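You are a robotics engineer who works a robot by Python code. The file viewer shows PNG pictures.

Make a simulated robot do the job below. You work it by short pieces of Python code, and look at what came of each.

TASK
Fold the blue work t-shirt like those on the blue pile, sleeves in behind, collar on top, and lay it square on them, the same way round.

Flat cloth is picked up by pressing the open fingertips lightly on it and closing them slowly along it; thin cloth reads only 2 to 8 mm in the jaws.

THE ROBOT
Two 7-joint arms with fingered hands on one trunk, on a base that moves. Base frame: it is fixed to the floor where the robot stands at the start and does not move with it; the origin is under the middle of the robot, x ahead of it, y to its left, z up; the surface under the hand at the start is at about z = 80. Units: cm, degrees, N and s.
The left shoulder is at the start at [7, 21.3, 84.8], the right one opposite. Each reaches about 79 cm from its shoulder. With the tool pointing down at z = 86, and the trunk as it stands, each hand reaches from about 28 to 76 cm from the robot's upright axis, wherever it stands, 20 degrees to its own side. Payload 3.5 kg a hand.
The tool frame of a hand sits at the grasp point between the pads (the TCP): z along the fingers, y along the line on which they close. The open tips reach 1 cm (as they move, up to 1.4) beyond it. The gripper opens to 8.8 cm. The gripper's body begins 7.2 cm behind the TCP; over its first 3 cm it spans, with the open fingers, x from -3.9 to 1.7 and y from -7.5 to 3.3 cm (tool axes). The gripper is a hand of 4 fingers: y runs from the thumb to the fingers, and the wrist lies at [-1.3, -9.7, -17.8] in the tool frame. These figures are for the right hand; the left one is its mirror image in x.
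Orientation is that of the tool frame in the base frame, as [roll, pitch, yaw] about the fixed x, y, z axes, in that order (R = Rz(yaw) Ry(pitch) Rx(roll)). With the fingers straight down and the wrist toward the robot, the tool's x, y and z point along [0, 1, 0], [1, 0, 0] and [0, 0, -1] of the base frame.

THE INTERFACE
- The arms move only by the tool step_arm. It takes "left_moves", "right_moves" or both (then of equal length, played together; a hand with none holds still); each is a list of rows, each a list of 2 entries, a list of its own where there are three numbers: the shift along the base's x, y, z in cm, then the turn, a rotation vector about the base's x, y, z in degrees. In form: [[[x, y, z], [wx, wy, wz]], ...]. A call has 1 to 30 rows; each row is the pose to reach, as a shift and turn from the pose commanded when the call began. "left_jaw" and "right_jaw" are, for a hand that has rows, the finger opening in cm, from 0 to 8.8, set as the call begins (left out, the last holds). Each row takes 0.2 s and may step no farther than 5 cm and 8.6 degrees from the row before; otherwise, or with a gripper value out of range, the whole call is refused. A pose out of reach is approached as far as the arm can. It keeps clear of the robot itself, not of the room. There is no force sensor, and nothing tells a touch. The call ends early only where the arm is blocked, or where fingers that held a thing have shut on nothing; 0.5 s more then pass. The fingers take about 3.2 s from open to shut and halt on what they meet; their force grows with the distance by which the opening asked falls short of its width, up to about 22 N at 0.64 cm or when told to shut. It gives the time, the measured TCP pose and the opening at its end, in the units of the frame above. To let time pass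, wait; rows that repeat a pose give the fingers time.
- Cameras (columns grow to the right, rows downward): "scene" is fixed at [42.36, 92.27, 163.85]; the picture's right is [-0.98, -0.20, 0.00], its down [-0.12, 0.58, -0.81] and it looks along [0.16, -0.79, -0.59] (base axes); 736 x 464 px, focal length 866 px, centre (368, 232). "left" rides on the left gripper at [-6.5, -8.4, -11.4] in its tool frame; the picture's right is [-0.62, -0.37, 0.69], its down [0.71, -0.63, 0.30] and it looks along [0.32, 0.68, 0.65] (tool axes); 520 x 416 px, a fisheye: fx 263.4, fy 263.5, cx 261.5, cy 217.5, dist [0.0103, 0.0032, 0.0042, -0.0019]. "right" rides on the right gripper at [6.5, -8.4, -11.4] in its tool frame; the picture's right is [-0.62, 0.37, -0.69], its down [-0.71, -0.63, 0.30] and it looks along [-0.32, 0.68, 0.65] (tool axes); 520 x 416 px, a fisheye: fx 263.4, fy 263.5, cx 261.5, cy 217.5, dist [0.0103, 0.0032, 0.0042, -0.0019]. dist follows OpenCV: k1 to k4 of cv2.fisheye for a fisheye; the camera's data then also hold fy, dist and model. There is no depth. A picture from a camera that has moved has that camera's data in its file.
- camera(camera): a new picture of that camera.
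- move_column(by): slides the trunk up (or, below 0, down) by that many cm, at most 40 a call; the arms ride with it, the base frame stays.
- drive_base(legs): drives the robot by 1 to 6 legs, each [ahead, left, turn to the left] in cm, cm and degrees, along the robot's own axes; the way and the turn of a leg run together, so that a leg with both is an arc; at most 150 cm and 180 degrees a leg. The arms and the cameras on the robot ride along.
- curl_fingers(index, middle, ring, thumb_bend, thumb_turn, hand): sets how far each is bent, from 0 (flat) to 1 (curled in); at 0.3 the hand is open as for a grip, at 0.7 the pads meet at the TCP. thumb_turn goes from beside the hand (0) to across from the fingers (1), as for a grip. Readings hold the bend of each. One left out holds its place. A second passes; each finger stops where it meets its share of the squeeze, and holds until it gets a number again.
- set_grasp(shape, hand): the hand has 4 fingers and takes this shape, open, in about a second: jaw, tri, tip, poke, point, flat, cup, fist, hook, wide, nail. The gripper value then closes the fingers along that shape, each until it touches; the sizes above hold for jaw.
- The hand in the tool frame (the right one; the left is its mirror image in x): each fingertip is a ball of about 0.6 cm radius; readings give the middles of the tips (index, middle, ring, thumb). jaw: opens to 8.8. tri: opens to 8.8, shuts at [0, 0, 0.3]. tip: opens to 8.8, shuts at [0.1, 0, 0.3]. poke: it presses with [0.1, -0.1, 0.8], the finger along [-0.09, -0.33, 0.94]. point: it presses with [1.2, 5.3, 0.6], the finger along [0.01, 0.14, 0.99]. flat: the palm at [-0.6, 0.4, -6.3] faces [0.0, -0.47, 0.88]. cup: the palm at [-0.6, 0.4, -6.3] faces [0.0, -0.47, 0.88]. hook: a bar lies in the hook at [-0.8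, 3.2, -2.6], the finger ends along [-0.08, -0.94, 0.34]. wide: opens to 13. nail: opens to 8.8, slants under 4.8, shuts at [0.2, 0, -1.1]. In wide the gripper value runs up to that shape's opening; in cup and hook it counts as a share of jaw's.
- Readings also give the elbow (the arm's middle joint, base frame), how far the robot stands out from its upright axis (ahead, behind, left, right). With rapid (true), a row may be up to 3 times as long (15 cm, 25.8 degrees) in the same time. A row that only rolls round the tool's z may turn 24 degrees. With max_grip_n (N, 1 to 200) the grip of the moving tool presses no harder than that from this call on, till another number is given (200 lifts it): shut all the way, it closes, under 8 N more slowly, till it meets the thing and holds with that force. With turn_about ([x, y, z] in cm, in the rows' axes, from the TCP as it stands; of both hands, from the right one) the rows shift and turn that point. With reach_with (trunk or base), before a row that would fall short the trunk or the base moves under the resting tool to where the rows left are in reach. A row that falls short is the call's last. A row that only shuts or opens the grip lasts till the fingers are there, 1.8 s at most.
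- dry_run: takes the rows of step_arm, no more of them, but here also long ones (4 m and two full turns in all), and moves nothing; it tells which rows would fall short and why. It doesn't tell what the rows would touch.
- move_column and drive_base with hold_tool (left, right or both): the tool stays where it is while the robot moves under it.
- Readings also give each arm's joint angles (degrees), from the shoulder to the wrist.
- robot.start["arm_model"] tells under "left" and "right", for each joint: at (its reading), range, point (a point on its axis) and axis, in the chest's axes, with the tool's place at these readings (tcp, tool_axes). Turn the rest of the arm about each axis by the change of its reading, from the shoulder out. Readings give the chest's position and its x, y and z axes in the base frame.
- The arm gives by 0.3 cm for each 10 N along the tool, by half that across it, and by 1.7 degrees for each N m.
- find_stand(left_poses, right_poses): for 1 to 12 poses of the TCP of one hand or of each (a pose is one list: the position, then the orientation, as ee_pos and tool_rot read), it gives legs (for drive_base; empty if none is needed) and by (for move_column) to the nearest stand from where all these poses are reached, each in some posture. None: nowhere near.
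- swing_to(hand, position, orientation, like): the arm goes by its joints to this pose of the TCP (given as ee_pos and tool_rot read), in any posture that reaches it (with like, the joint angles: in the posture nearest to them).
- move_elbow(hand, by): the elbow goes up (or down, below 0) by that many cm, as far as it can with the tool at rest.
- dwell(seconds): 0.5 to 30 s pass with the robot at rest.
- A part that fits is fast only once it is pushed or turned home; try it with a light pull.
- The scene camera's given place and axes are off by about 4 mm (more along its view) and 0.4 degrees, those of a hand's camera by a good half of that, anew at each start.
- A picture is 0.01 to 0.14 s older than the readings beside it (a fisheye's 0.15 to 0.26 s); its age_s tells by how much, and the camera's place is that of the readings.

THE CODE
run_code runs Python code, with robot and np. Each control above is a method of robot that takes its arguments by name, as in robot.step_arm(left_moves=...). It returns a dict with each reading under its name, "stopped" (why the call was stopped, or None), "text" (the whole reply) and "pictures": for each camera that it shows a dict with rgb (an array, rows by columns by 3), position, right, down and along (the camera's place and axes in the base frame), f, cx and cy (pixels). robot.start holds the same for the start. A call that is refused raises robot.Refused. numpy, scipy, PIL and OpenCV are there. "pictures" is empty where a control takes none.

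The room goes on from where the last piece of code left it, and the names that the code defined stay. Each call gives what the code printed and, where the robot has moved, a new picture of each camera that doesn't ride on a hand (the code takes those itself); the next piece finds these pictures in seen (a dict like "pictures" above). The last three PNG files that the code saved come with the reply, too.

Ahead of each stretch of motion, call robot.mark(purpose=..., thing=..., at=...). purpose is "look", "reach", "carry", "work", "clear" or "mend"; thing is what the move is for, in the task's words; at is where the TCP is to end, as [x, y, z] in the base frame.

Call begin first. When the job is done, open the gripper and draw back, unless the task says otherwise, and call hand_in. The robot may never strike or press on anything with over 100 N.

Request:
begin()

```text
The code runs in /workdir/runs/start0.
time_s: 0.0
left_ee_pos: [48.64, 28.48, 99.48]
left_tool_rot: [-179.7, 0.0, 90.4]
left_gripper_width: 8.76
left_shape: jaw
left_bend: [0.3, 0.3, 0.3, 0.3, 0.97]
left_fingertips: [[-0.53, 4.94, 0.19], [0.94, 4.92, 0.24], [2.33, 5.03, -0.1], [0.02, -4.94, 0.07]]
left_joint angles: [161.5, -13.4, -56.9, 76.4, -75.1, -38.3, 32.1]
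left_elbow: [17.81, 16.81, 112.11]
right_ee_pos: [44.68, -9.57, 102.65]
right_tool_rot: [179.6, -0.1, 90.3]
right_gripper_width: 8.76
right_shape: jaw
right_bend: [0.3, 0.3, 0.3, 0.3, 0.97]
right_fingertips: [[0.45, 4.87, 0.19], [-0.95, 5.0, 0.28], [-2.3, 5.06, 0.0], [0.03, -5.01, 0.09]]
right_joint angles: [170.1, 9.4, 53.3, 77.3, 73.0, -46.9, -28.9]
right_elbow: [13.8, -23.8, 113.6]
trunk travel left (down, up): [-41.1, 42.9]
robot x, y, heading: [0.12, -0.06, -0.3]
stands out: [55.0, 26.0, 37.0, 31.0]
chest position: [0.2, 0.05, 84.78]
chest axes: [[1.0, 0.0, -0.0023], [0.0, 1.0, -0.0003], [0.0023, 0.0003, 1.0]]
at 0 s; pictures: scene
```

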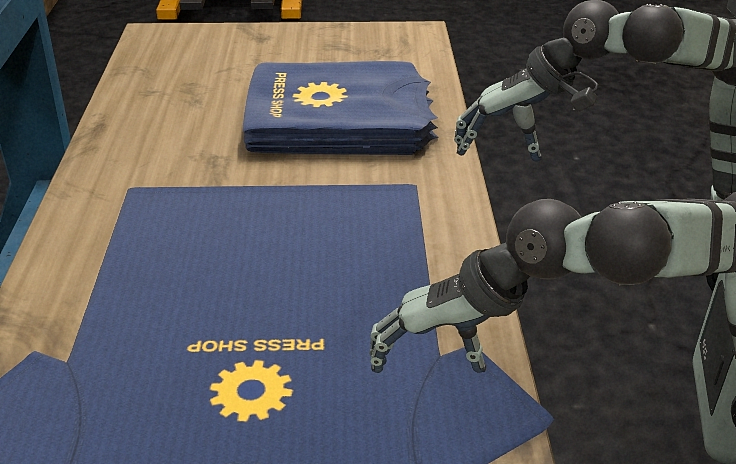

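```python
from PIL import Image
import cv2, json
print(robot.start.keys())
for k,v in robot.start.items():
    if k not in ('pictures','text'): print(k, v)
def save(p, name, s=2):
    im=Image.fromarray(p['rgb']); im=im.resize((im.width*s,im.height*s),Image.LANCZOS); im.save(name)
P={}
for c in ['scene','left','right']:
    r=robot.camera(camera=c); p=r['pictures'][c]; P[c]=p
    print(c,{k:v for k,v in p.items() if k!='rgb'})
    save(p,c+'.png')
```

```text
dict_keys(['stopped', 'text', 'time_s', 'left_ee_pos', 'left_tool_rot', 'left_gripper_width', 'left_shape', 'left_bend', 'left_fingertips', 'left_joint angles', 'left_elbow', 'right_ee_pos', 'right_tool_rot', 'right_gripper_width', 'right_shape', 'right_bend', 'right_fingertips', 'right_joint angles', 'right_elbow', 'trunk travel left (down, up)', 'robot x, y, heading', 'stands out', 'chest position', 'chest axes', 'pictures', 'arm_model'])
stopped None
time_s 0.0
left_ee_pos [48.64, 28.48, 99.48]
left_tool_rot [-179.7, 0.0, 90.4]
left_gripper_width 8.76
left_shape jaw
left_bend [0.3, 0.3, 0.3, 0.3, 0.97]
left_fingertips [[-0.53, 4.94, 0.19], [0.94, 4.92, 0.24], [2.33, 5.03, -0.1], [0.02, -4.94, 0.07]]
left_joint angles [161.5, -13.4, -56.9, 76.4, -75.1, -38.3, 32.1]
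left_elbow [17.81, 16.81, 112.11]
right_ee_pos [44.68, -9.57, 102.65]
right_tool_rot [179.6, -0.1, 90.3]
right_gripper_width 8.76
right_shape jaw
right_bend [0.3, 0.3, 0.3, 0.3, 0.97]
right_fingertips [[0.45, 4.87, 0.19], [-0.95, 5.0, 0.28], [-2.3, 5.06, 0.0], [0.03, -5.01, 0.09]]
right_joint angles [170.1, 9.4, 53.3, 77.3, 73.0, -46.9, -28.9]
right_elbow [13.8, -23.8, 113.6]
trunk travel left (down, up) [-41.1, 42.9]
robot x, y, heading [0.12, -0.06, -0.3]
stands out [55.0, 26.0, 37.0, 31.0]
chest position [0.2, 0.05, 84.78]
chest axes [[1.0, 0.0, -0.0023], [0.0, 1.0, -0.0003], [0.0023, 0.0003, 1.0]]
arm_model {'left': {'at': [161.52, -13.41, -56.95, 76.42, -75.1, -38.27, 32.14], 'range': [[-66.0, 170.0], [-23.0, 147.0], [-147.0, 147.0], [2.0, 144.0], [-84.0, 84.0], [-115.0, 115.0], [-172.0, 172.0]], 'point': [[6.81, 14.51, 0.04], [6.81, 21.26, 0.04], [9.52, 19.21, 8.21], [17.52, 16.77, 27.32], [32.05, 31.92, 34.99], [38.51, 29.59, 32.73], [41.82, 29.61, 28.34]], 'axis': [[0.0, -1.0, -0.0003], [-0.9491, -0.0001, 0.3149], [-0.3063, 0.2321, -0.9232], [-0.7557, 0.5304, 0.3841], [0.1618, -0.4171, 0.8943], [-0.4189, -0.8496, -0.3205], [-0.6013, -0.0049, 0.799]], 'slides': [False, False, False, False, False, False, False], 'tcp': [48.19, 28.41, 14.94], 'tool_axes': [[-0.0072, 1.0, 0.0008], [1.0, 0.0072, -0.0007], [-0.0007, 0.0007, -1.0]]}, 'right': {'at': [170.06, 9.37, 53.33, 77.29, 72.95, -46.87, -28.93], 'range': [[-66.0, 170.0], [-23.0, 147.0], [-147.0, 147.0], [2.0, 144.0], [-84.0, 84.0], [-115.0, 115.0], [-172.0, 172.0]], 'point': [[6.81, -14.57, 0.03], [6.81, -21.31, 0.03], [8.29, -22.76, 8.63], [13.53, -23.84, 28.79], [27.64, -8.49, 36.85], [34.33, -11.0, 35.75], [37.69, -10.97, 31.4]], 'axis': [[0.0, -1.0, -0.0003], [0.9854, 0.0001, -0.1703], [0.168, -0.1631, 0.9722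], [-0.7738, 0.5891, 0.2325], [-0.0295, 0.3332, -0.9424], [-0.378, -0.8765, -0.2981], [0.6111, 0.0057, -0.7916]], 'slides': [False, False, False, False, False, False, False], 'tcp': [44.21, -9.63, 18.09], 'tool_axes': [[-0.0056, 1.0, 0.0029], [0.9999, 0.0055, 0.0117], [0.0116, 0.003, -0.9999]]}}
scene {'position': array([ 42.36,  92.27, 163.85]), 'right': array([-0.9807, -0.1956,  0.    ]), 'down': array([-0.1159,  0.5813, -0.8054]), 'along': array([ 0.1575, -0.7898, -0.5927]), 'f': 865.8, 'cx': 368.0, 'cy': 232.0, 'age_s': 0.042}
left {'position': array([ 40.41,  21.99, 110.98]), 'right': array([-0.3692, -0.6229, -0.6897]), 'down': array([-0.6353,  0.7108, -0.3019]), 'along': array([ 0.6782,  0.3267, -0.6582]), 'f': 263.4, 'cx': 261.5, 'cy': 217.5, 'fy': 263.5, 'dist': array([ 0.0103,  0.0032,  0.0042, -0.0019]), 'model': 'fisheye', 'age_s': 0.246}
right {'position': array([ 36.19,  -3.21, 113.98]), 'right': array([ 0.3659, -0.6192,  0.6948]), 'down': array([-0.6255, -0.7164, -0.309 ]), 'along': array([ 0.6891, -0.3216, -0.6494]), 'f': 263.4, 'cx': 261.5, 'cy': 217.5, 'fy': 263.5, 'dist': array([ 0.0103,  0.0032,  0.0042, -0.0019]), 'model': 'fisheye', 'age_s': 0.222}
at 0 s; pictures: scene.png, left.png, right.png
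```

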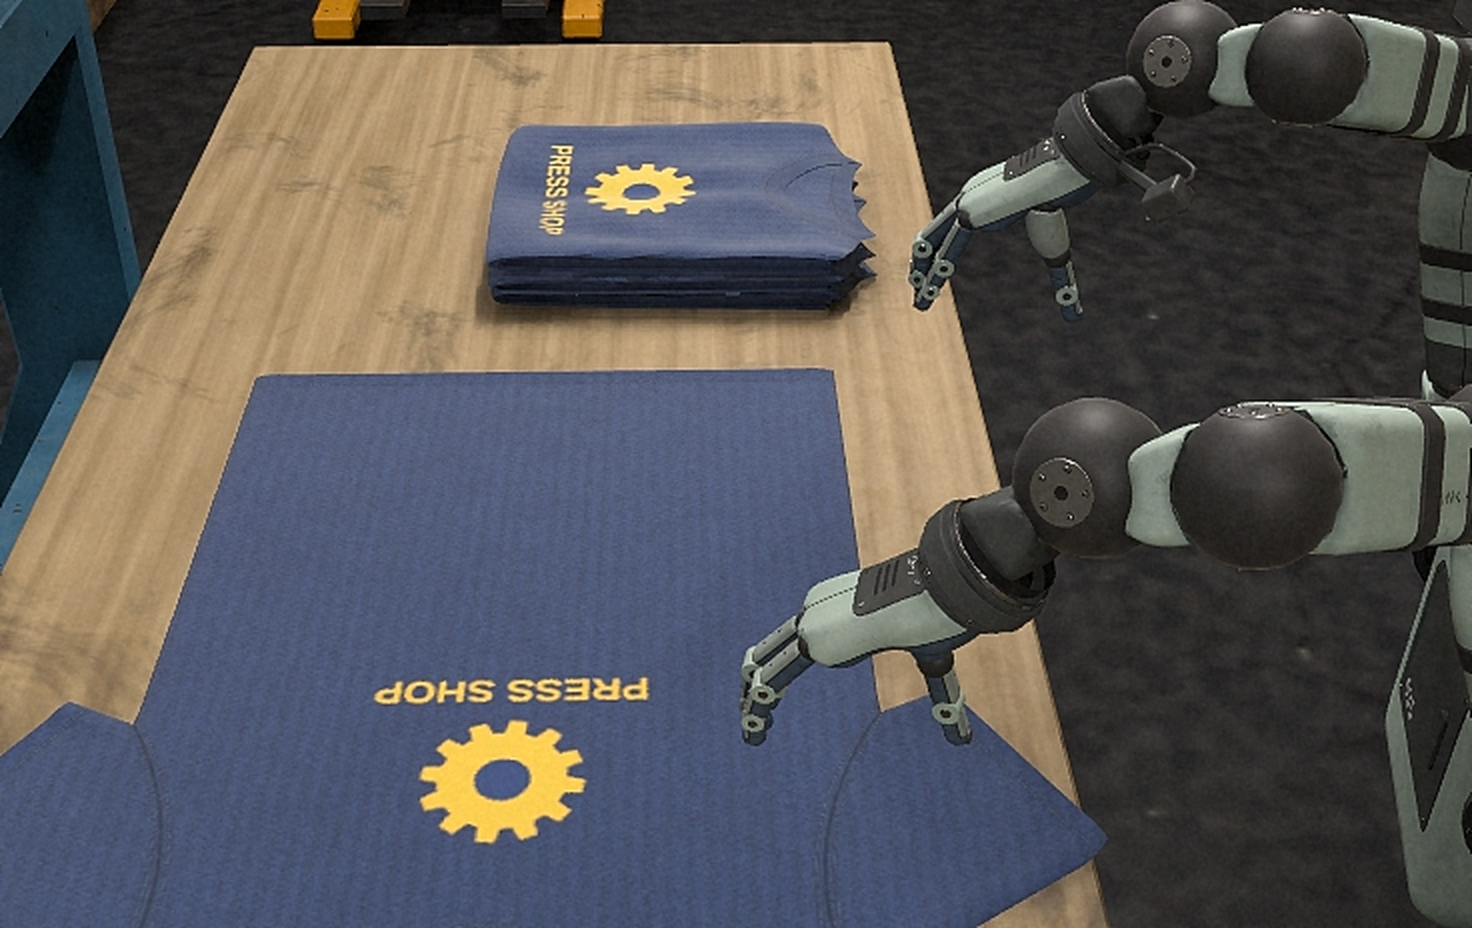

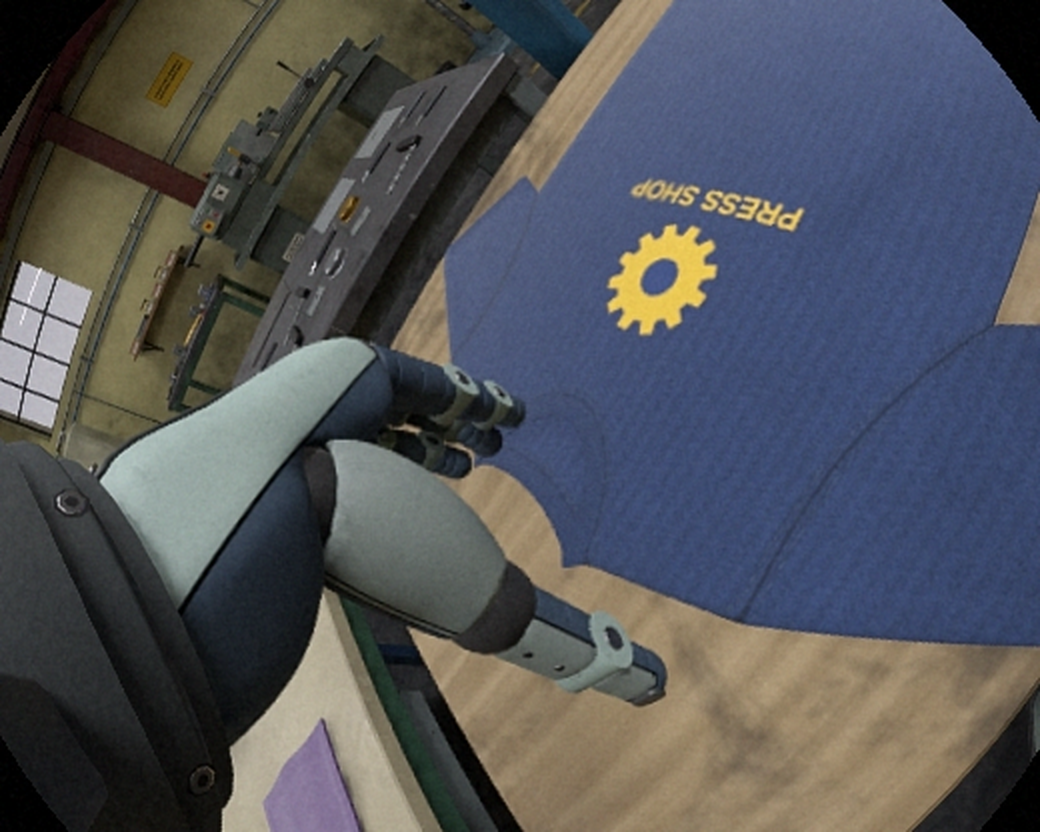

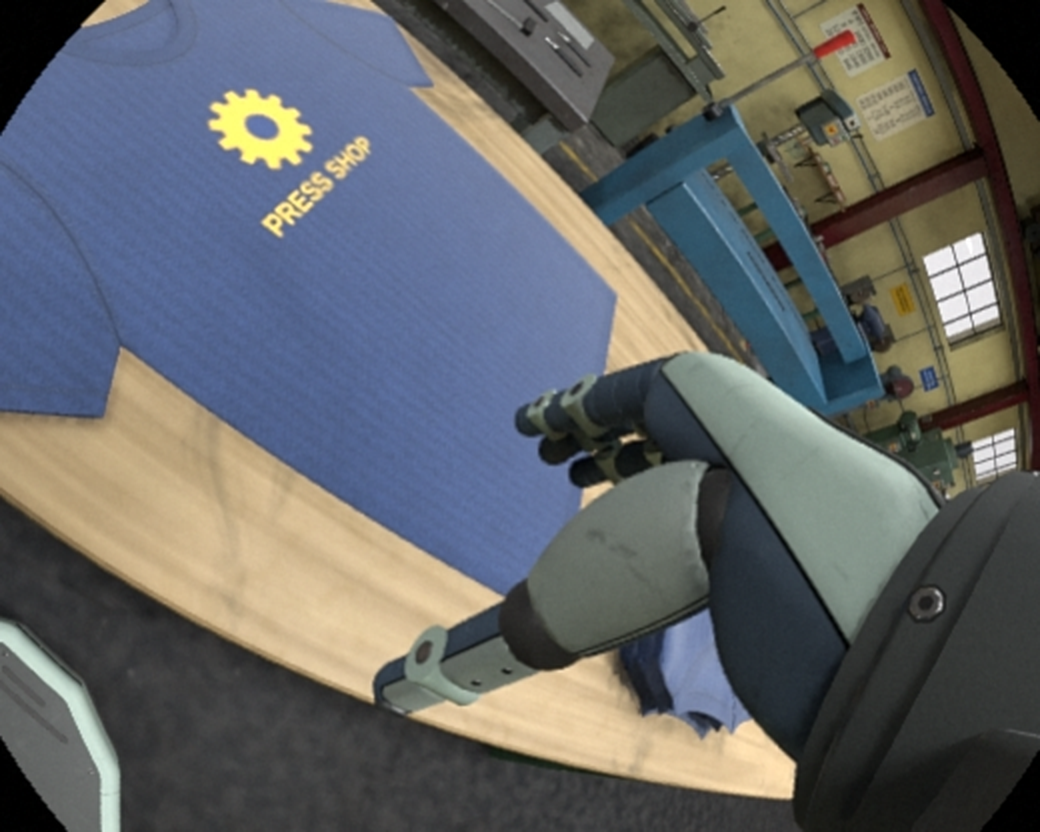

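```python
def proj(p, X):
    X=np.asarray(X,float); d=X-p['position']
    x=d@p['right']; y=d@p['down']; z=d@p['along']
    if p.get('model')=='fisheye':
        r=np.hypot(x,y); th=np.arctan2(r,z); k=p['dist']
        td=th*(1+k[0]*th**2+k[1]*th**4+k[2]*th**6+k[3]*th**8)
        s=td/np.maximum(r,1e-9)
        u=p['f']*x*s+p['cx']; v=p['fy']*y*s+p['cy']
        u=np.where(th<1.35,u,-1e4)
        return np.stack([u,v],-1)
    u=np.where(z>1,p['f']*x/z+p['cx'],-1e4)
    return np.stack([u,p['f']*y/z+p['cy']],-1)
def ray(p,u,v):
    if p.get('model')=='fisheye':
        a=(u-p['cx'])/p['f']; b=(v-p['cy'])/p['fy']; td=np.hypot(a,b); th=td; k=p['dist']
        for _ in range(20): th=td/(1+k[0]*th**2+k[1]*th**4+k[2]*th**6+k[3]*th**8)
        s=np.sin(th)/max(td,1e-9)
        d=a*s*p['right']+b*s*p['down']+np.cos(th)*p['along']
    else:
        d=(u-p['cx'])/p['f']*p['right']+(v-p['cy'])/p['f']*p['down']+p['along']
    return d/np.linalg.norm(d)
def hit(p,u,v,z=80):
    d=ray(p,u,v); t=(z-p['position'][2])/d[2]; return p['position']+t*d
def tri(obs):
    A=np.zeros((3,3)); b=np.zeros(3)
    for p,u,v in obs:
        d=ray(p,u,v); M=np.eye(3)-np.outer(d,d); A+=M; b+=M@p['position']
    X=np.linalg.solve(A,b)
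    return X,[float(np.linalg.norm(np.cross(X-p['position'],ray(p,u,v)))) for p,u,v in obs]
def ortho(p,name=None,z=80,xr=(15,125),yr=(-90,75),s=8,grid=10):
    # picture: up=+x, left=+y
    xs=np.arange(xr[1],xr[0],-1/s); ys=np.arange(yr[1],yr[0],-1/s)
    Y,X=np.meshgrid(ys,xs); uv=proj(p,np.stack([X,Y,np.full_like(X,z)],-1)).astype(np.float32)
    im=cv2.remap(np.ascontiguousarray(p['rgb']),uv[...,0],uv[...,1],cv2.INTER_CUBIC)
    if grid:
        ov=im.copy()
        for x in range(int(np.ceil(xr[0]/grid))*grid,int(xr[1])+1,grid):
            r=int((xr[1]-x)*s); cv2.line(ov,(0,r),(im.shape[1],r),(255,255,255),1); cv2.putText(im,str(x),(2,r-2),0,0.45,(0,255,0),1);cv2.putText(ov,str(x),(2,r-2),0,0.45,(0,255,0),1)
        for y in range(int(np.ceil(yr[0]/grid))*grid,int(yr[1])+1,grid):
            c=int((yr[1]-y)*s); cv2.line(ov,(c,0),(c,im.shape[0]),(255,255,255),1); cv2.putText(im,str(y),(c+2,12),0,0.45,(0,255,0),1);cv2.putText(ov,str(y),(c+2,12),0,0.45,(0,255,0),1)
        im=cv2.addWeighted(im,0.75,ov,0.25,0)
    if name: Image.fromarray(im).save(name)
    return im
P0=dict(P)
for c in P: ortho(P[c],'o_'+c+'.png')
```

```text
at 0 s; pictures: o_scene.png, o_left.png, o_right.png
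```

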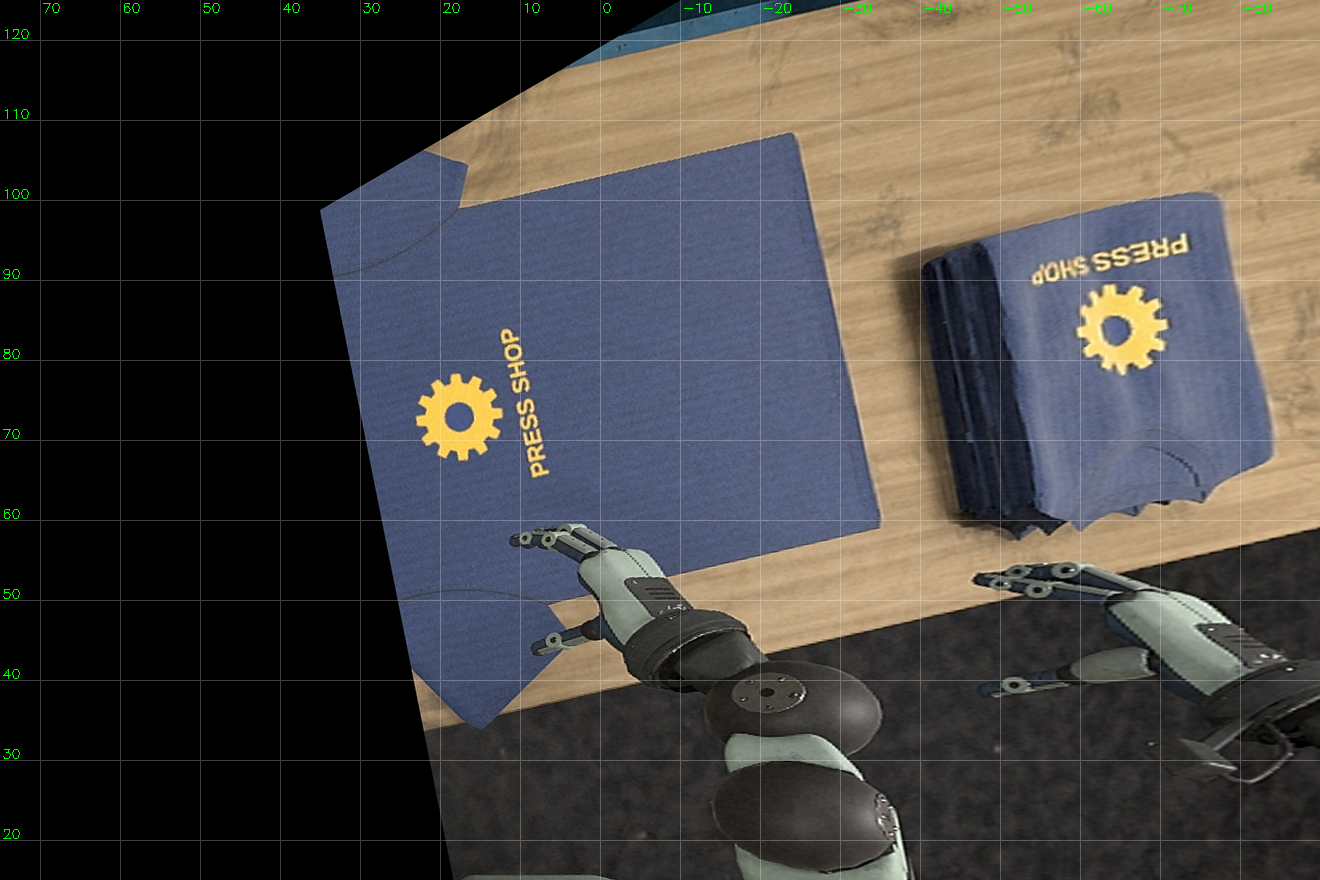

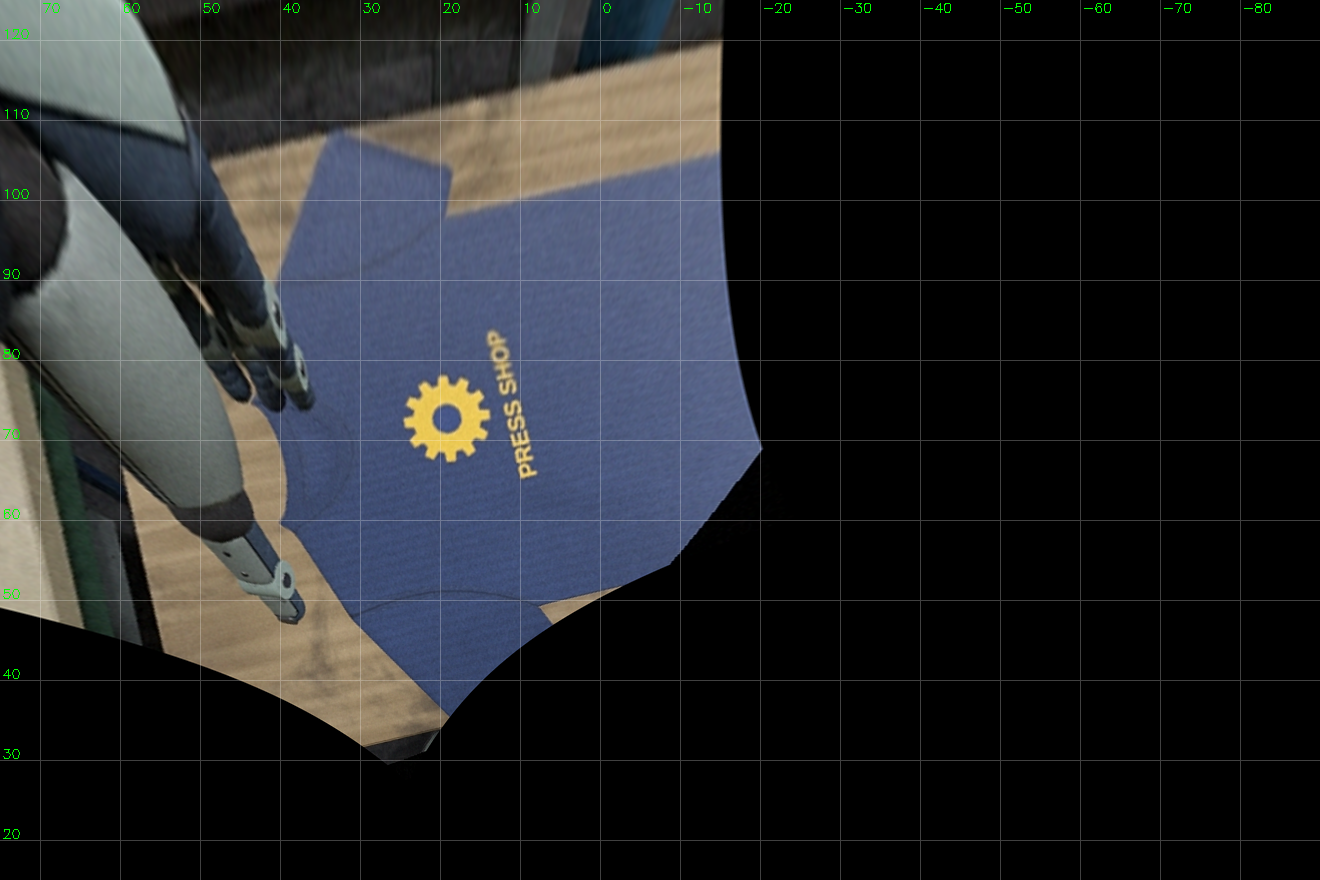

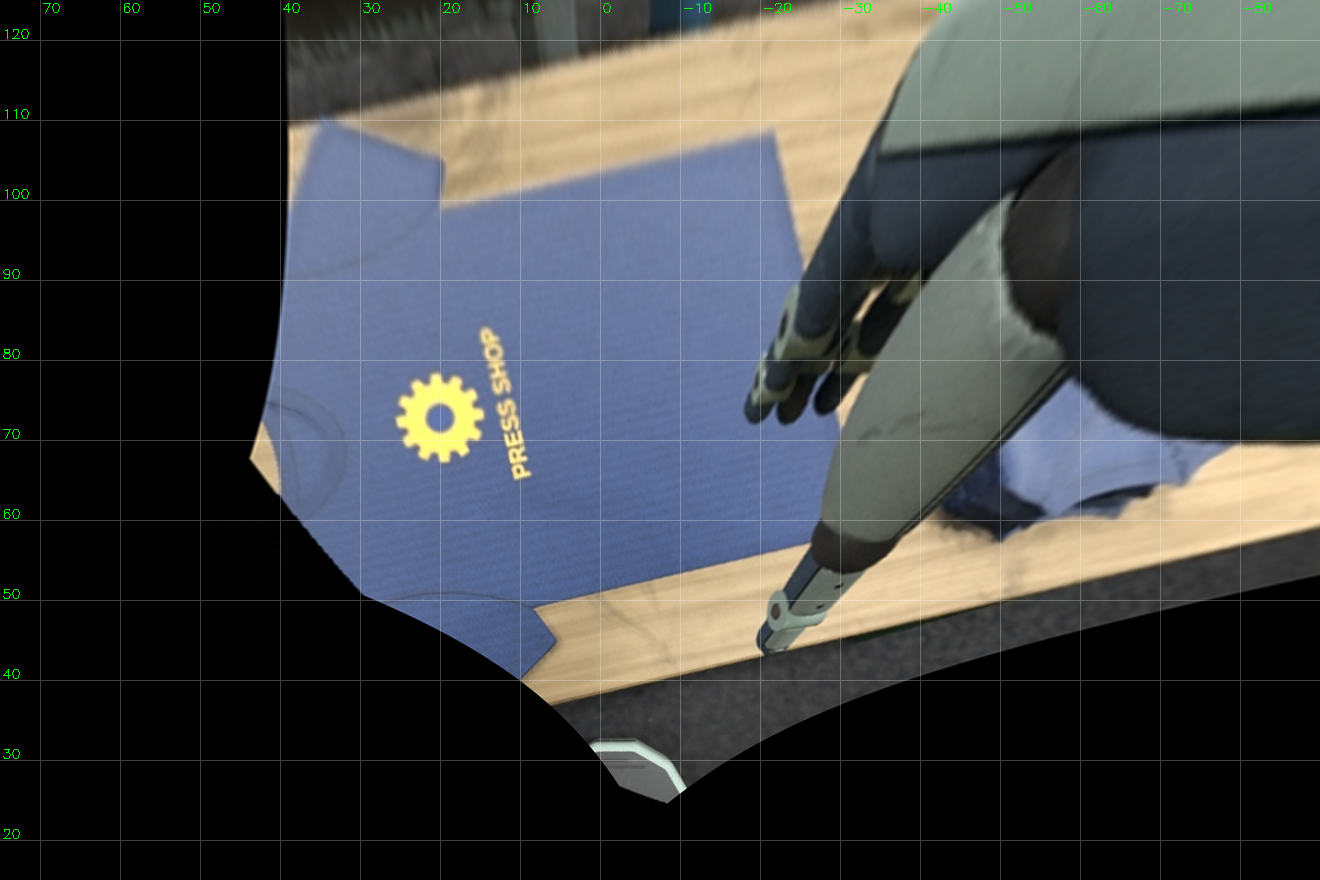

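```python
import time
def avg_pic(c,n=6):
    ims=[]
    for i in range(n):
        p=robot.camera(camera=c)['pictures'][c]; ims.append(p['rgb'].astype(float))
    p=dict(p); p['rgb']=np.clip(np.mean(ims,0),0,255).astype(np.uint8); return p
for c in P0: P0[c]=avg_pic(c,4)
def crop(p,box,name,s=6,gam=1.0):
    a=p['rgb'][box[1]:box[3],box[0]:box[2]].astype(float)/255
    a=(a**gam*255).astype(np.uint8)
    im=Image.fromarray(a).resize(((box[2]-box[0])*s,(box[3]-box[1])*s),Image.BICUBIC); im.save(name)
crop(P0['scene'],(225,45,455,170),'a.png',6,0.65)
crop(P0['right'],(290,290,420,410),'b.png',7,0.65)
# gear centre in each camera
def gear(p,guess,z=80):
    im=ortho(p,None,z,(guess[0]-7,guess[0]+7),(guess[1]-6.2,guess[1]+6.2),20,0).astype(int)
    m=((im[...,0]-im[...,2])>30).astype(np.uint8)
    n,lab,st,cen=cv2.connectedComponentsWithStats(m); i=1+np.argmax(st[1:,4])
    X=np.array([guess[0]+7-cen[i][1]/20,guess[1]+6.2-cen[i][0]/20,z]); return X,st[i,4]/400
G={}
for c,g in [('scene',(73,17.6)),('left',(72.7,19.2)),('right',(72.7,20))]:
    X,a=gear(P0[c],g); G[c]=proj(P0[c],X); print(c,X,a)
for pair in [('left','right'),('scene','left'),('scene','right'),('scene','left','right')]:
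    print(pair,tri([(P0[c],*G[c]) for c in pair]))
crop(P0['scene'],(536,0,736,464),'c.png',3,0.65)
```

```text
scene [72.93256003 17.62970671 80.        ] 69.13
left [72.72606956 19.18365744 80.        ] 67.4925
right [72.81999796 20.04283938 80.        ] 73.37
('left', 'right') (array([71.60341351, 19.28078079, 81.09985876]), [0.020941642185290023, 0.020941642185302013])
('scene', 'left') (array([72.19074575, 19.0337181 , 81.04114511]), [0.44254786139391084, 0.4425478613939195])
('scene', 'right') (array([72.02717015, 19.17516298, 81.30385466]), [0.4492450086341426, 0.4492450086341607])
('scene', 'left', 'right') (array([71.95447424, 19.19701988, 81.1485321 ]), [0.6007317258939252, 0.3072291305531199, 0.30514659903232577])
at 0 s; pictures: a.png, b.png, c.png
```

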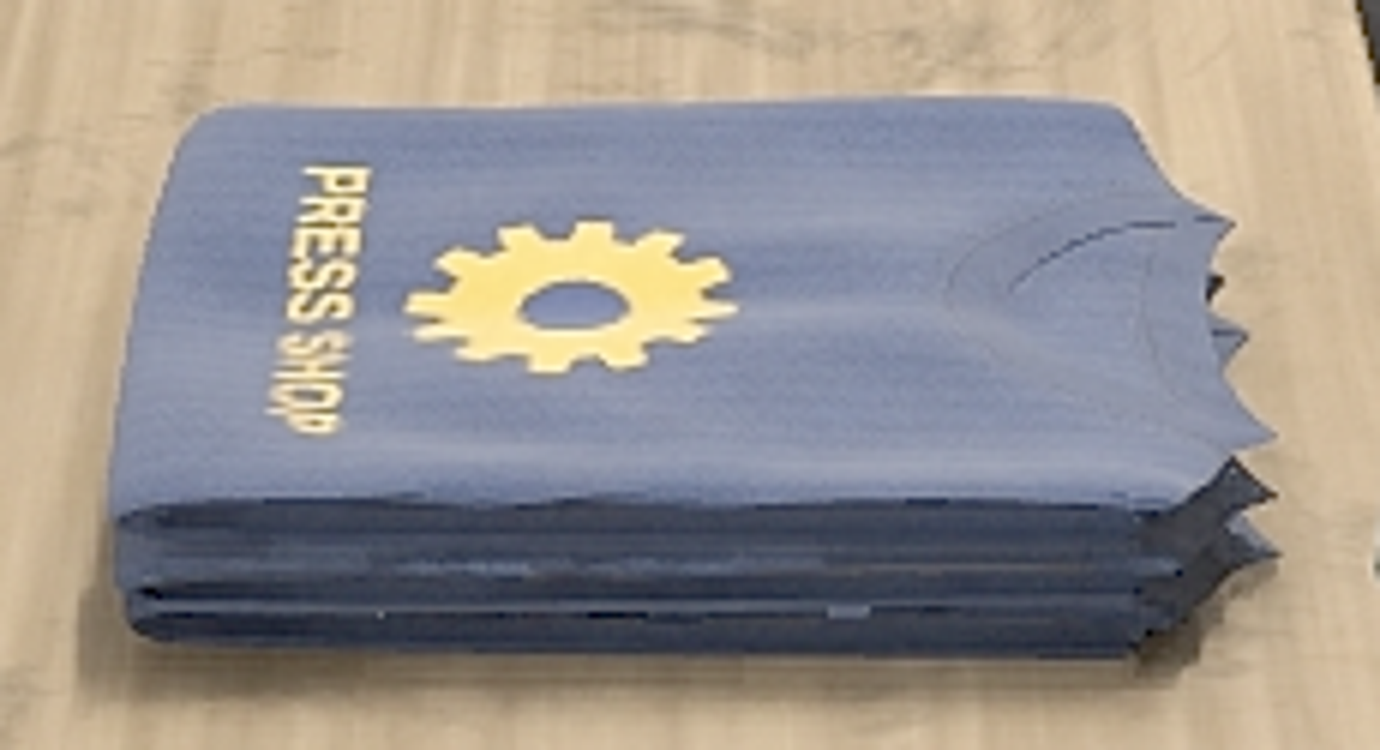

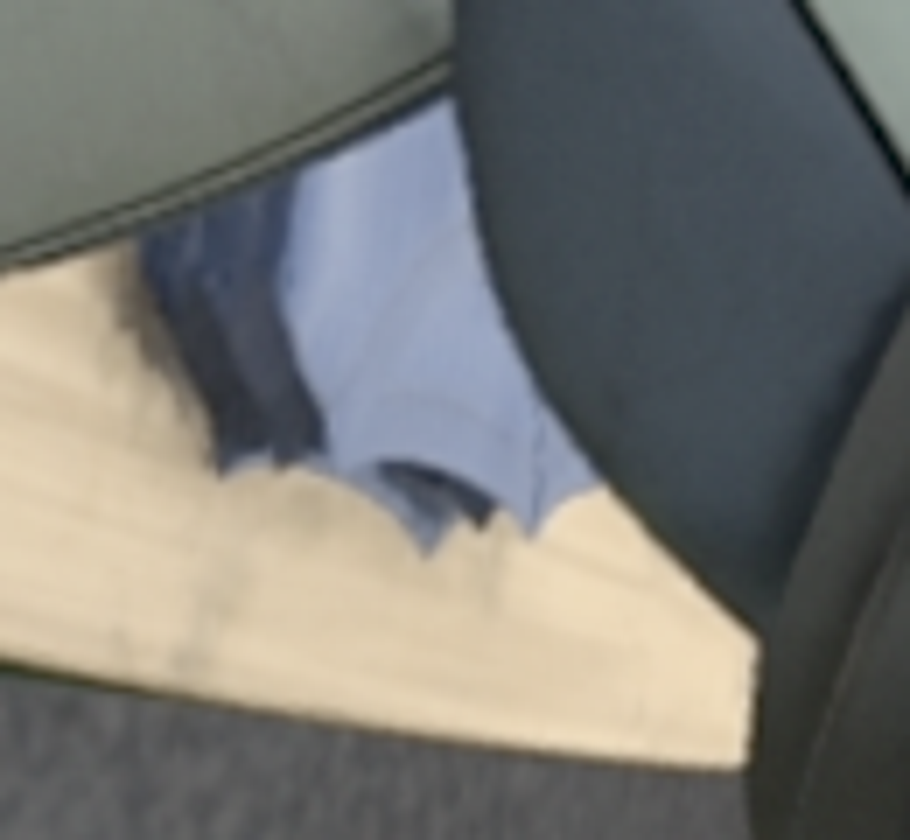

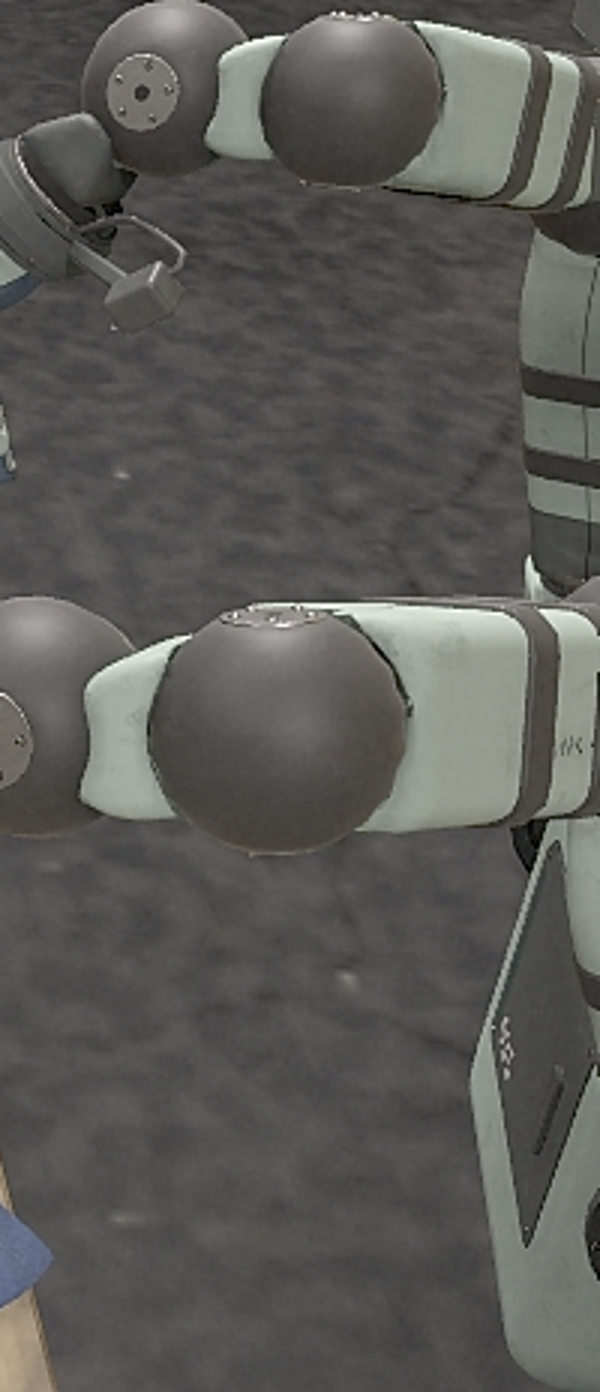

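```python
TH=np.radians(12.8)
def T2B(u,v,z=None):
    c,s=np.cos(TH),np.sin(TH)
    return np.stack([c*np.asarray(u)-s*np.asarray(v), s*np.asarray(u)+c*np.asarray(v)]+([np.asarray(z)+0*np.asarray(u)] if z is not None else []),-1)
def B2T(X):
    X=np.asarray(X,float); c,s=np.cos(TH),np.sin(TH); Y=X.copy(); Y[...,0]=c*X[...,0]+s*X[...,1]; Y[...,1]=-s*X[...,0]+c*X[...,1]; return Y
def orthoT(p,name=None,z=81,ur=(30,120),vr=(-100,45),s=10,grid=10,gam=0.8):
    us=np.arange(ur[1],ur[0],-1/s); vs=np.arange(vr[1],vr[0],-1/s)
    V,U=np.meshgrid(vs,us); uv=proj(p,T2B(U,V,z)).astype(np.float32)
    im=cv2.remap(np.ascontiguousarray(p['rgb']),uv[...,0],uv[...,1],cv2.INTER_CUBIC)
    im=((im/255.)**gam*255).astype(np.uint8)
    if grid:
        ov=im.copy()
        for x in range(int(np.ceil(ur[0]/grid))*grid,int(ur[1])+1,grid):
            r=int(round((ur[1]-x)*s)); cv2.line(ov,(0,r),(im.shape[1],r),(255,255,255),1)
            for I in (im,ov): cv2.putText(I,str(x),(2,r-2),0,0.45,(0,255,0),1)
        for y in range(int(np.ceil(vr[0]/grid))*grid,int(vr[1])+1,grid):
            c=int(round((vr[1]-y)*s)); cv2.line(ov,(c,0),(c,im.shape[0]),(255,255,255),1)
            for I in (im,ov): cv2.putText(I,str(y),(c+2,12),0,0.45,(0,255,0),1)
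        im=cv2.addWeighted(im,0.75,ov,0.25,0)
    if name: Image.fromarray(im).save(name)
    return im
for c in P0: orthoT(P0[c],'o_'+c+'.png')
```

```text
at 0 s; pictures: o_scene.png, o_left.png, o_right.png
```

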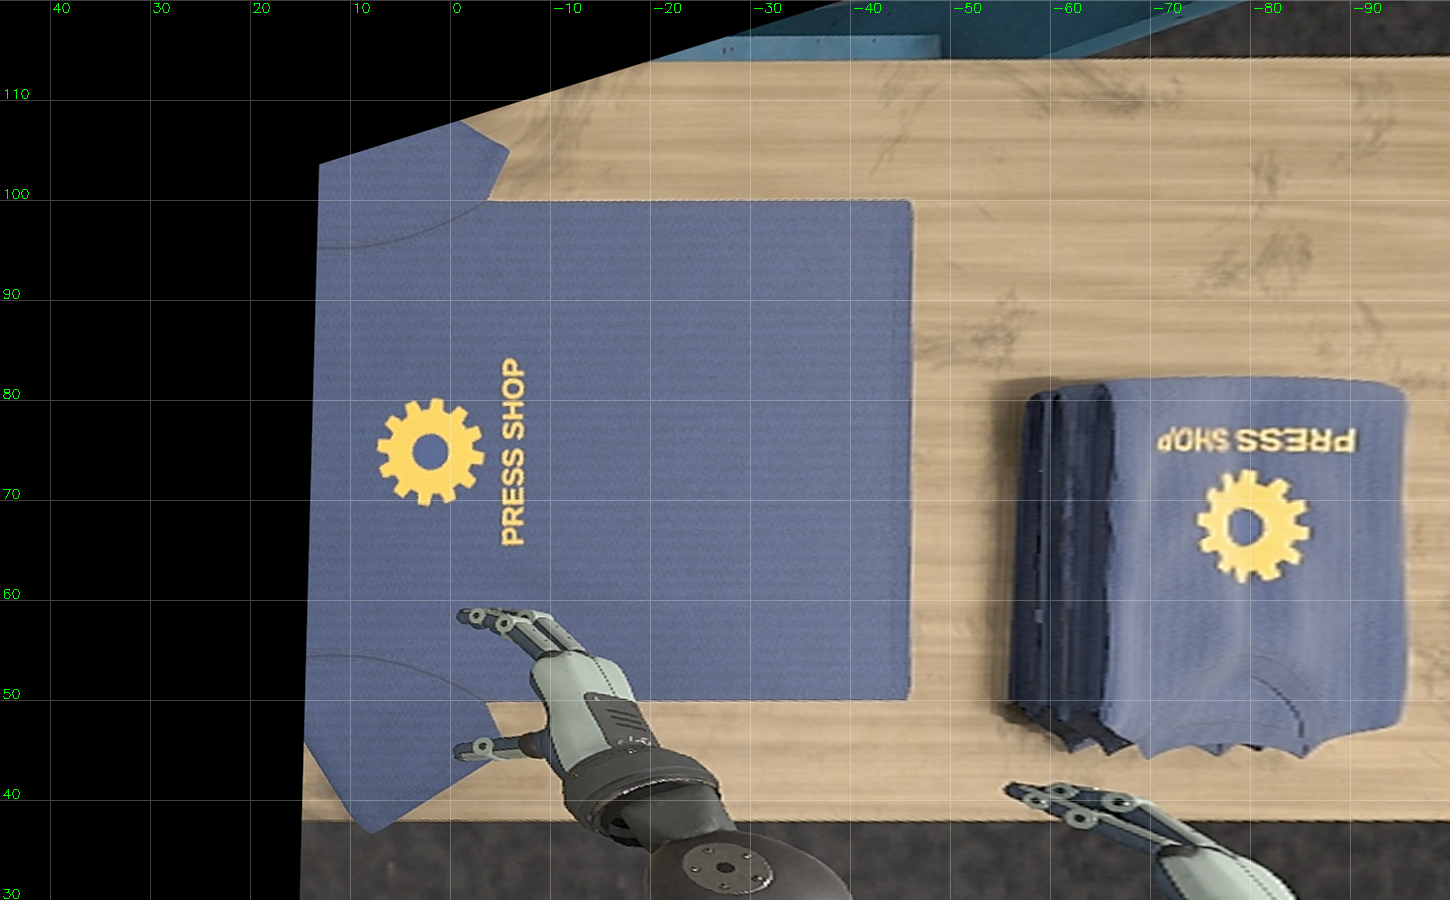

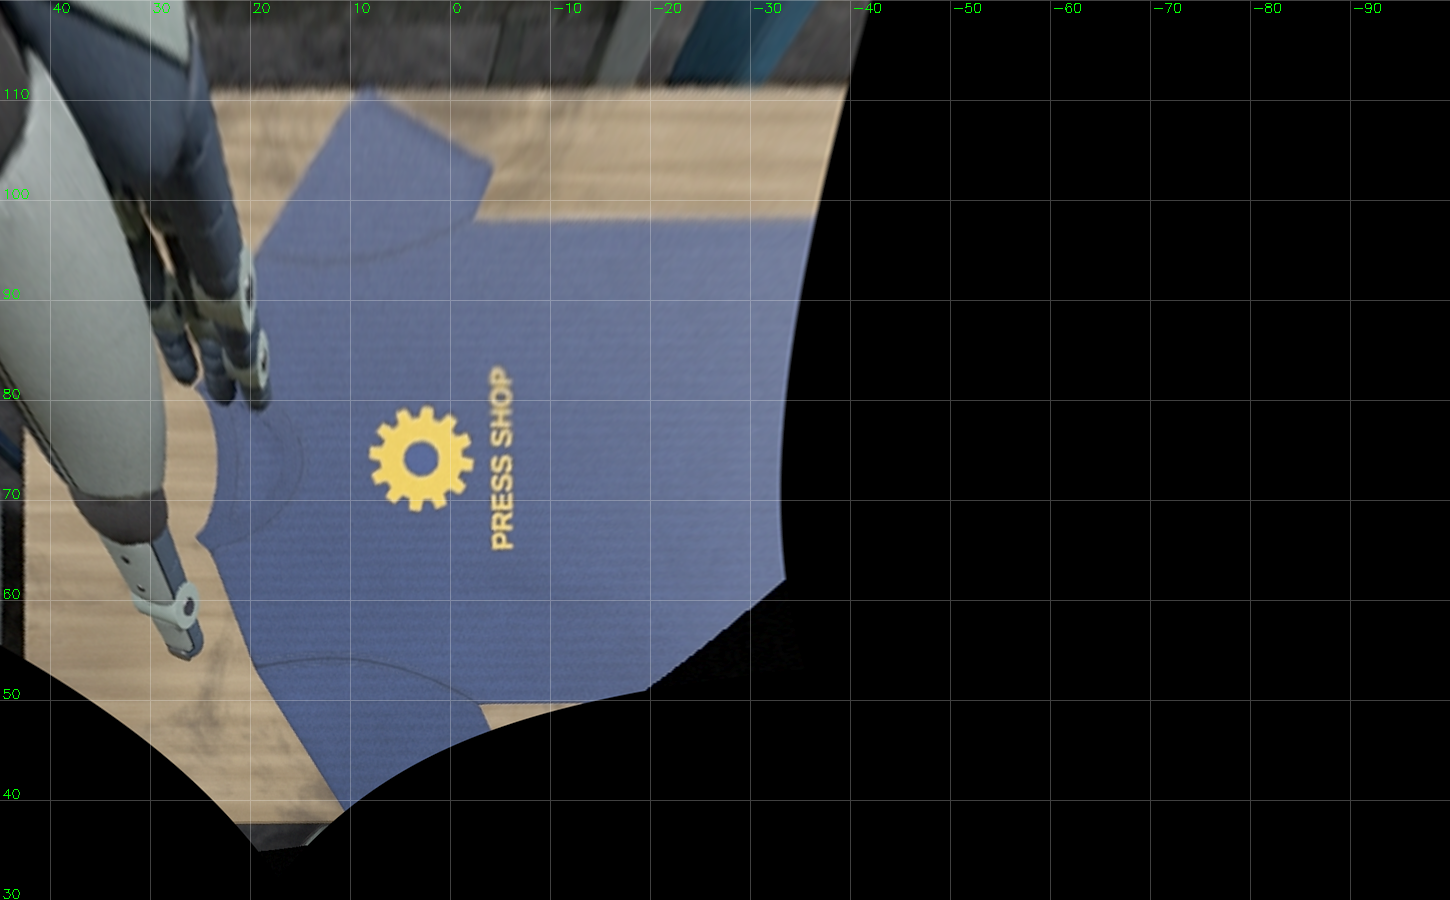

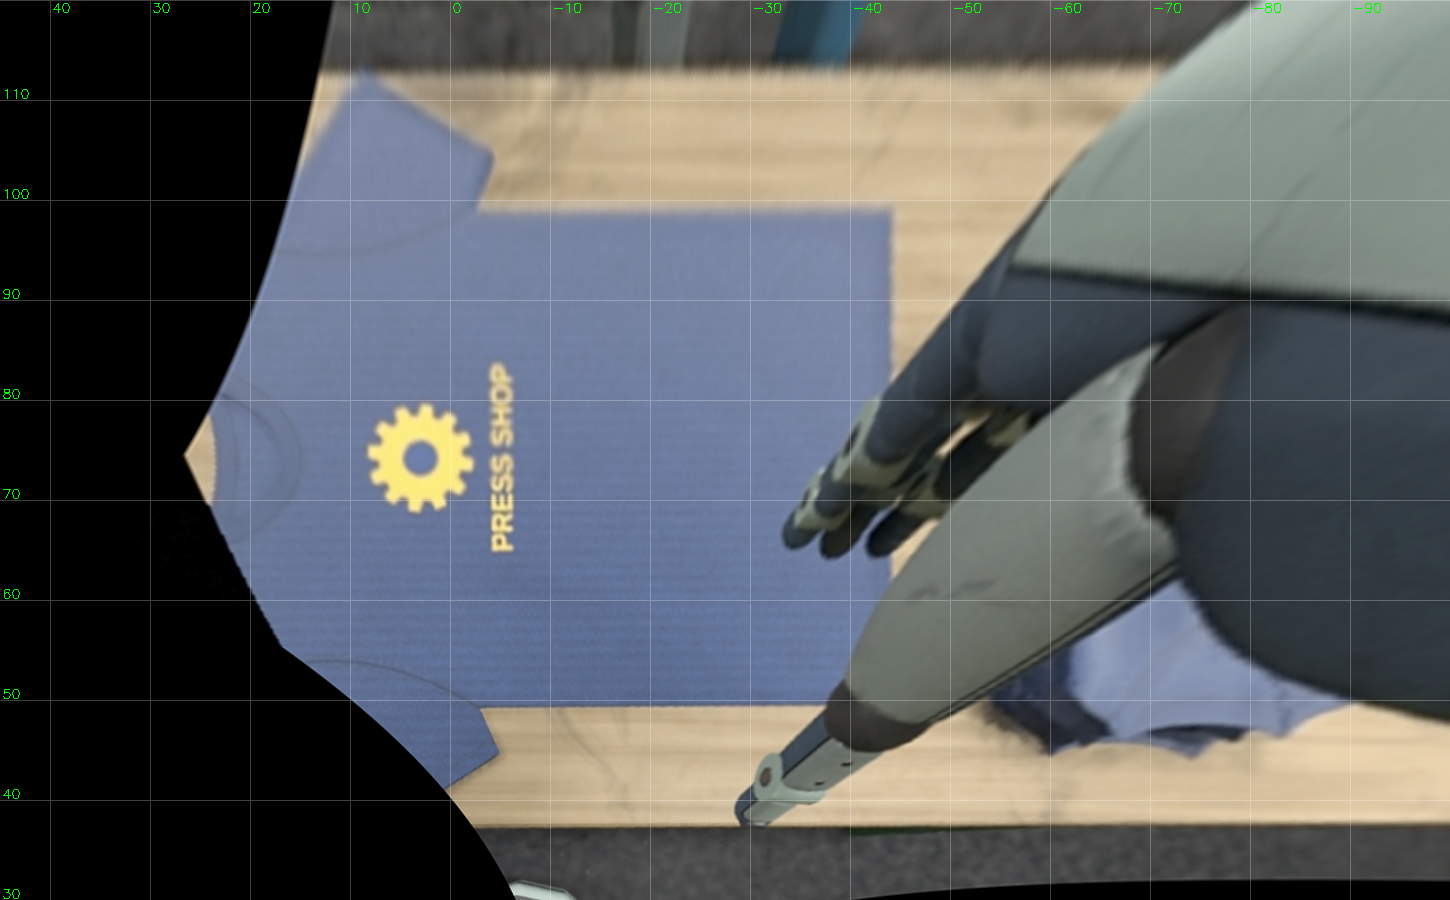

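```python
from scipy.optimize import least_squares
from scipy.spatial.transform import Rotation as Rot
def feat(p,cen,z=81,h=4,s=10):
    im=orthoT(p,None,z,(cen[0]-h,cen[0]+h),(cen[1]-h,cen[1]+h),s,0,1.0).astype(np.float32)
    f=(im[...,2]-im[...,0])/(im[...,2]+im[...,0]+1)
    lo,hi=np.percentile(f,3),np.percentile(f,97)
    return np.clip((f-lo)/(hi-lo),0,1).astype(np.float32)
def match(pa,ca,pb,cb,h=3,z=81):
    A=feat(pa,ca,z,h); B=feat(pb,cb,z,h+2)
    r=cv2.matchTemplate(B,A,cv2.TM_CCOEFF_NORMED); _,mx,_,(x,y)=cv2.minMaxLoc(r)
    return (cb[0]-(y-20)/10, cb[1]-(x-20)/10),mx
pts={'gear':dict(scene=(74.8,1.9),left=(74.1,2.9),right=(74.2,3)),
 'P':dict(scene=(67,-6.2),left=(66.5,-5.2),right=(66.4,-5.2)),
 'OP':dict(scene=(82.5,-6.2),left=(81.7,-5.2),right=(82,-5.2)),
 'fararm':dict(scene=(100,-3.7),left=(98,-2.3),right=(99,-2.5)),
 'farsl':dict(scene=(104.8,-6),left=(103.3,-4.3),right=(104.5,-4.3)),
 'neararm':dict(scene=(49.8,-3.5),left=(49.5,-3),right=(49.2,-3)),
 'farhem':dict(scene=(100,-46.2),right=(99,-44.2)),
 'fartip':dict(left=(110,8.3),right=(112,8.7)),
}
OBS=[]
for n,d in pts.items():
    cams=list(d); ref=cams[0]; o={ref:proj(P0[ref],T2B(*d[ref],81))}
    for c in cams[1:]:
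        cc,mx=match(P0[ref],d[ref],P0[c],d[c],h=6 if n=='gear' else 2.2); o[c]=proj(P0[c],T2B(*cc,81)); print(n,c,np.round(cc,1),round(mx,2))
    OBS.append((n,o,T2B(*d[ref])))
def corr(p,x):
    q=dict(p); R=Rot.from_rotvec(np.radians(x[3:])).as_matrix(); q['position']=p['position']+x[:3]
    for k in ('right','down','along'): q[k]=R@p[k]
    return q
cams=['scene','left','right']
def res(x):
    z=x[0]; r=[]; C={c:corr(P0[c],x[1+6*i:7+6*i]) for i,c in enumerate(cams)}
    for i,c in enumerate(cams):
        r+=list(x[1+6*i:4+6*i]/(0.35 if c=='scene' else 0.25))+list(x[4+6*i:7+6*i]/(0.3 if c=='scene' else 0.3))
    for j,(n,o,g) in enumerate(OBS):
        X=np.r_[x[19+2*j:21+2*j],z]
        for c in o: r+=list((proj(C[c],X)-o[c])/0.5)
    r.append((z-80.4)/1.0)
    return np.array(r)
x0=np.r_[81,np.zeros(18),np.concatenate([g for _,_,g in OBS])]
s=least_squares(res,x0); cov=np.linalg.inv(s.jac.T@s.jac)
print('z',s.x[0],np.sqrt(cov[0,0]),s.cost); print(s.x[1:19].reshape(3,6).round(2))
for j,(n,o,g) in enumerate(OBS): print(n,B2T(s.x[19+2*j:21+2*j]).round(1))
CX={c:s.x[1+6*i:7+6*i] for i,c in enumerate(cams)}
Z0=s.x[0]
SC=corr(P0['scene'],CX['scene'])
orthoT(SC,'o_scene.png',Z0); orthoT(corr(P0['left'],CX['left']),'o_left.png',Z0)
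orthoT(SC,'o_pile.png',87.5,(35,95),(-100,-45),16,5)
```

```text
gear left [74.1  2.8] 0.99
gear right [74.2  2.9] 0.97
P left [66.5 -5.2] 0.98
P right [66.4 -5.2] 0.97
OP left [81.6 -5. ] 0.95
OP right [81.9 -5. ] 0.92
fararm left [98.  -2.3] 0.97
fararm right [99.  -2.5] 0.95
farsl left [103.2  -4.6] 0.96
farsl right [104.3  -4.6] 0.95
neararm left [49.6 -2.9] 1.0
neararm right [49.2 -2.9] 1.0
farhem right [ 99.2 -44.2] 0.97
fartip right [111.4   8.6] 0.97
z 80.68036821722835 0.28324370148488537 7.148297912780555
[[-0.04  0.09 -0.08  0.18  0.34  0.14]
 [-0.26 -0.01  0.11  0.08 -0.3  -0.14]
 [ 0.28 -0.04 -0.08 -0.17  0.09 -0.23]]
gear [74.5  2.6]
P [66.8 -5.5]
OP [82.2 -5.4]
fararm [99.6 -2.8]
farsl [104.4  -5.1]
neararm [49.5 -3.1]
farhem [ 99.6 -44.9]
fartip [111.7   8.1]
at 0 s; pictures: o_scene.png, o_left.png, o_pile.png
```

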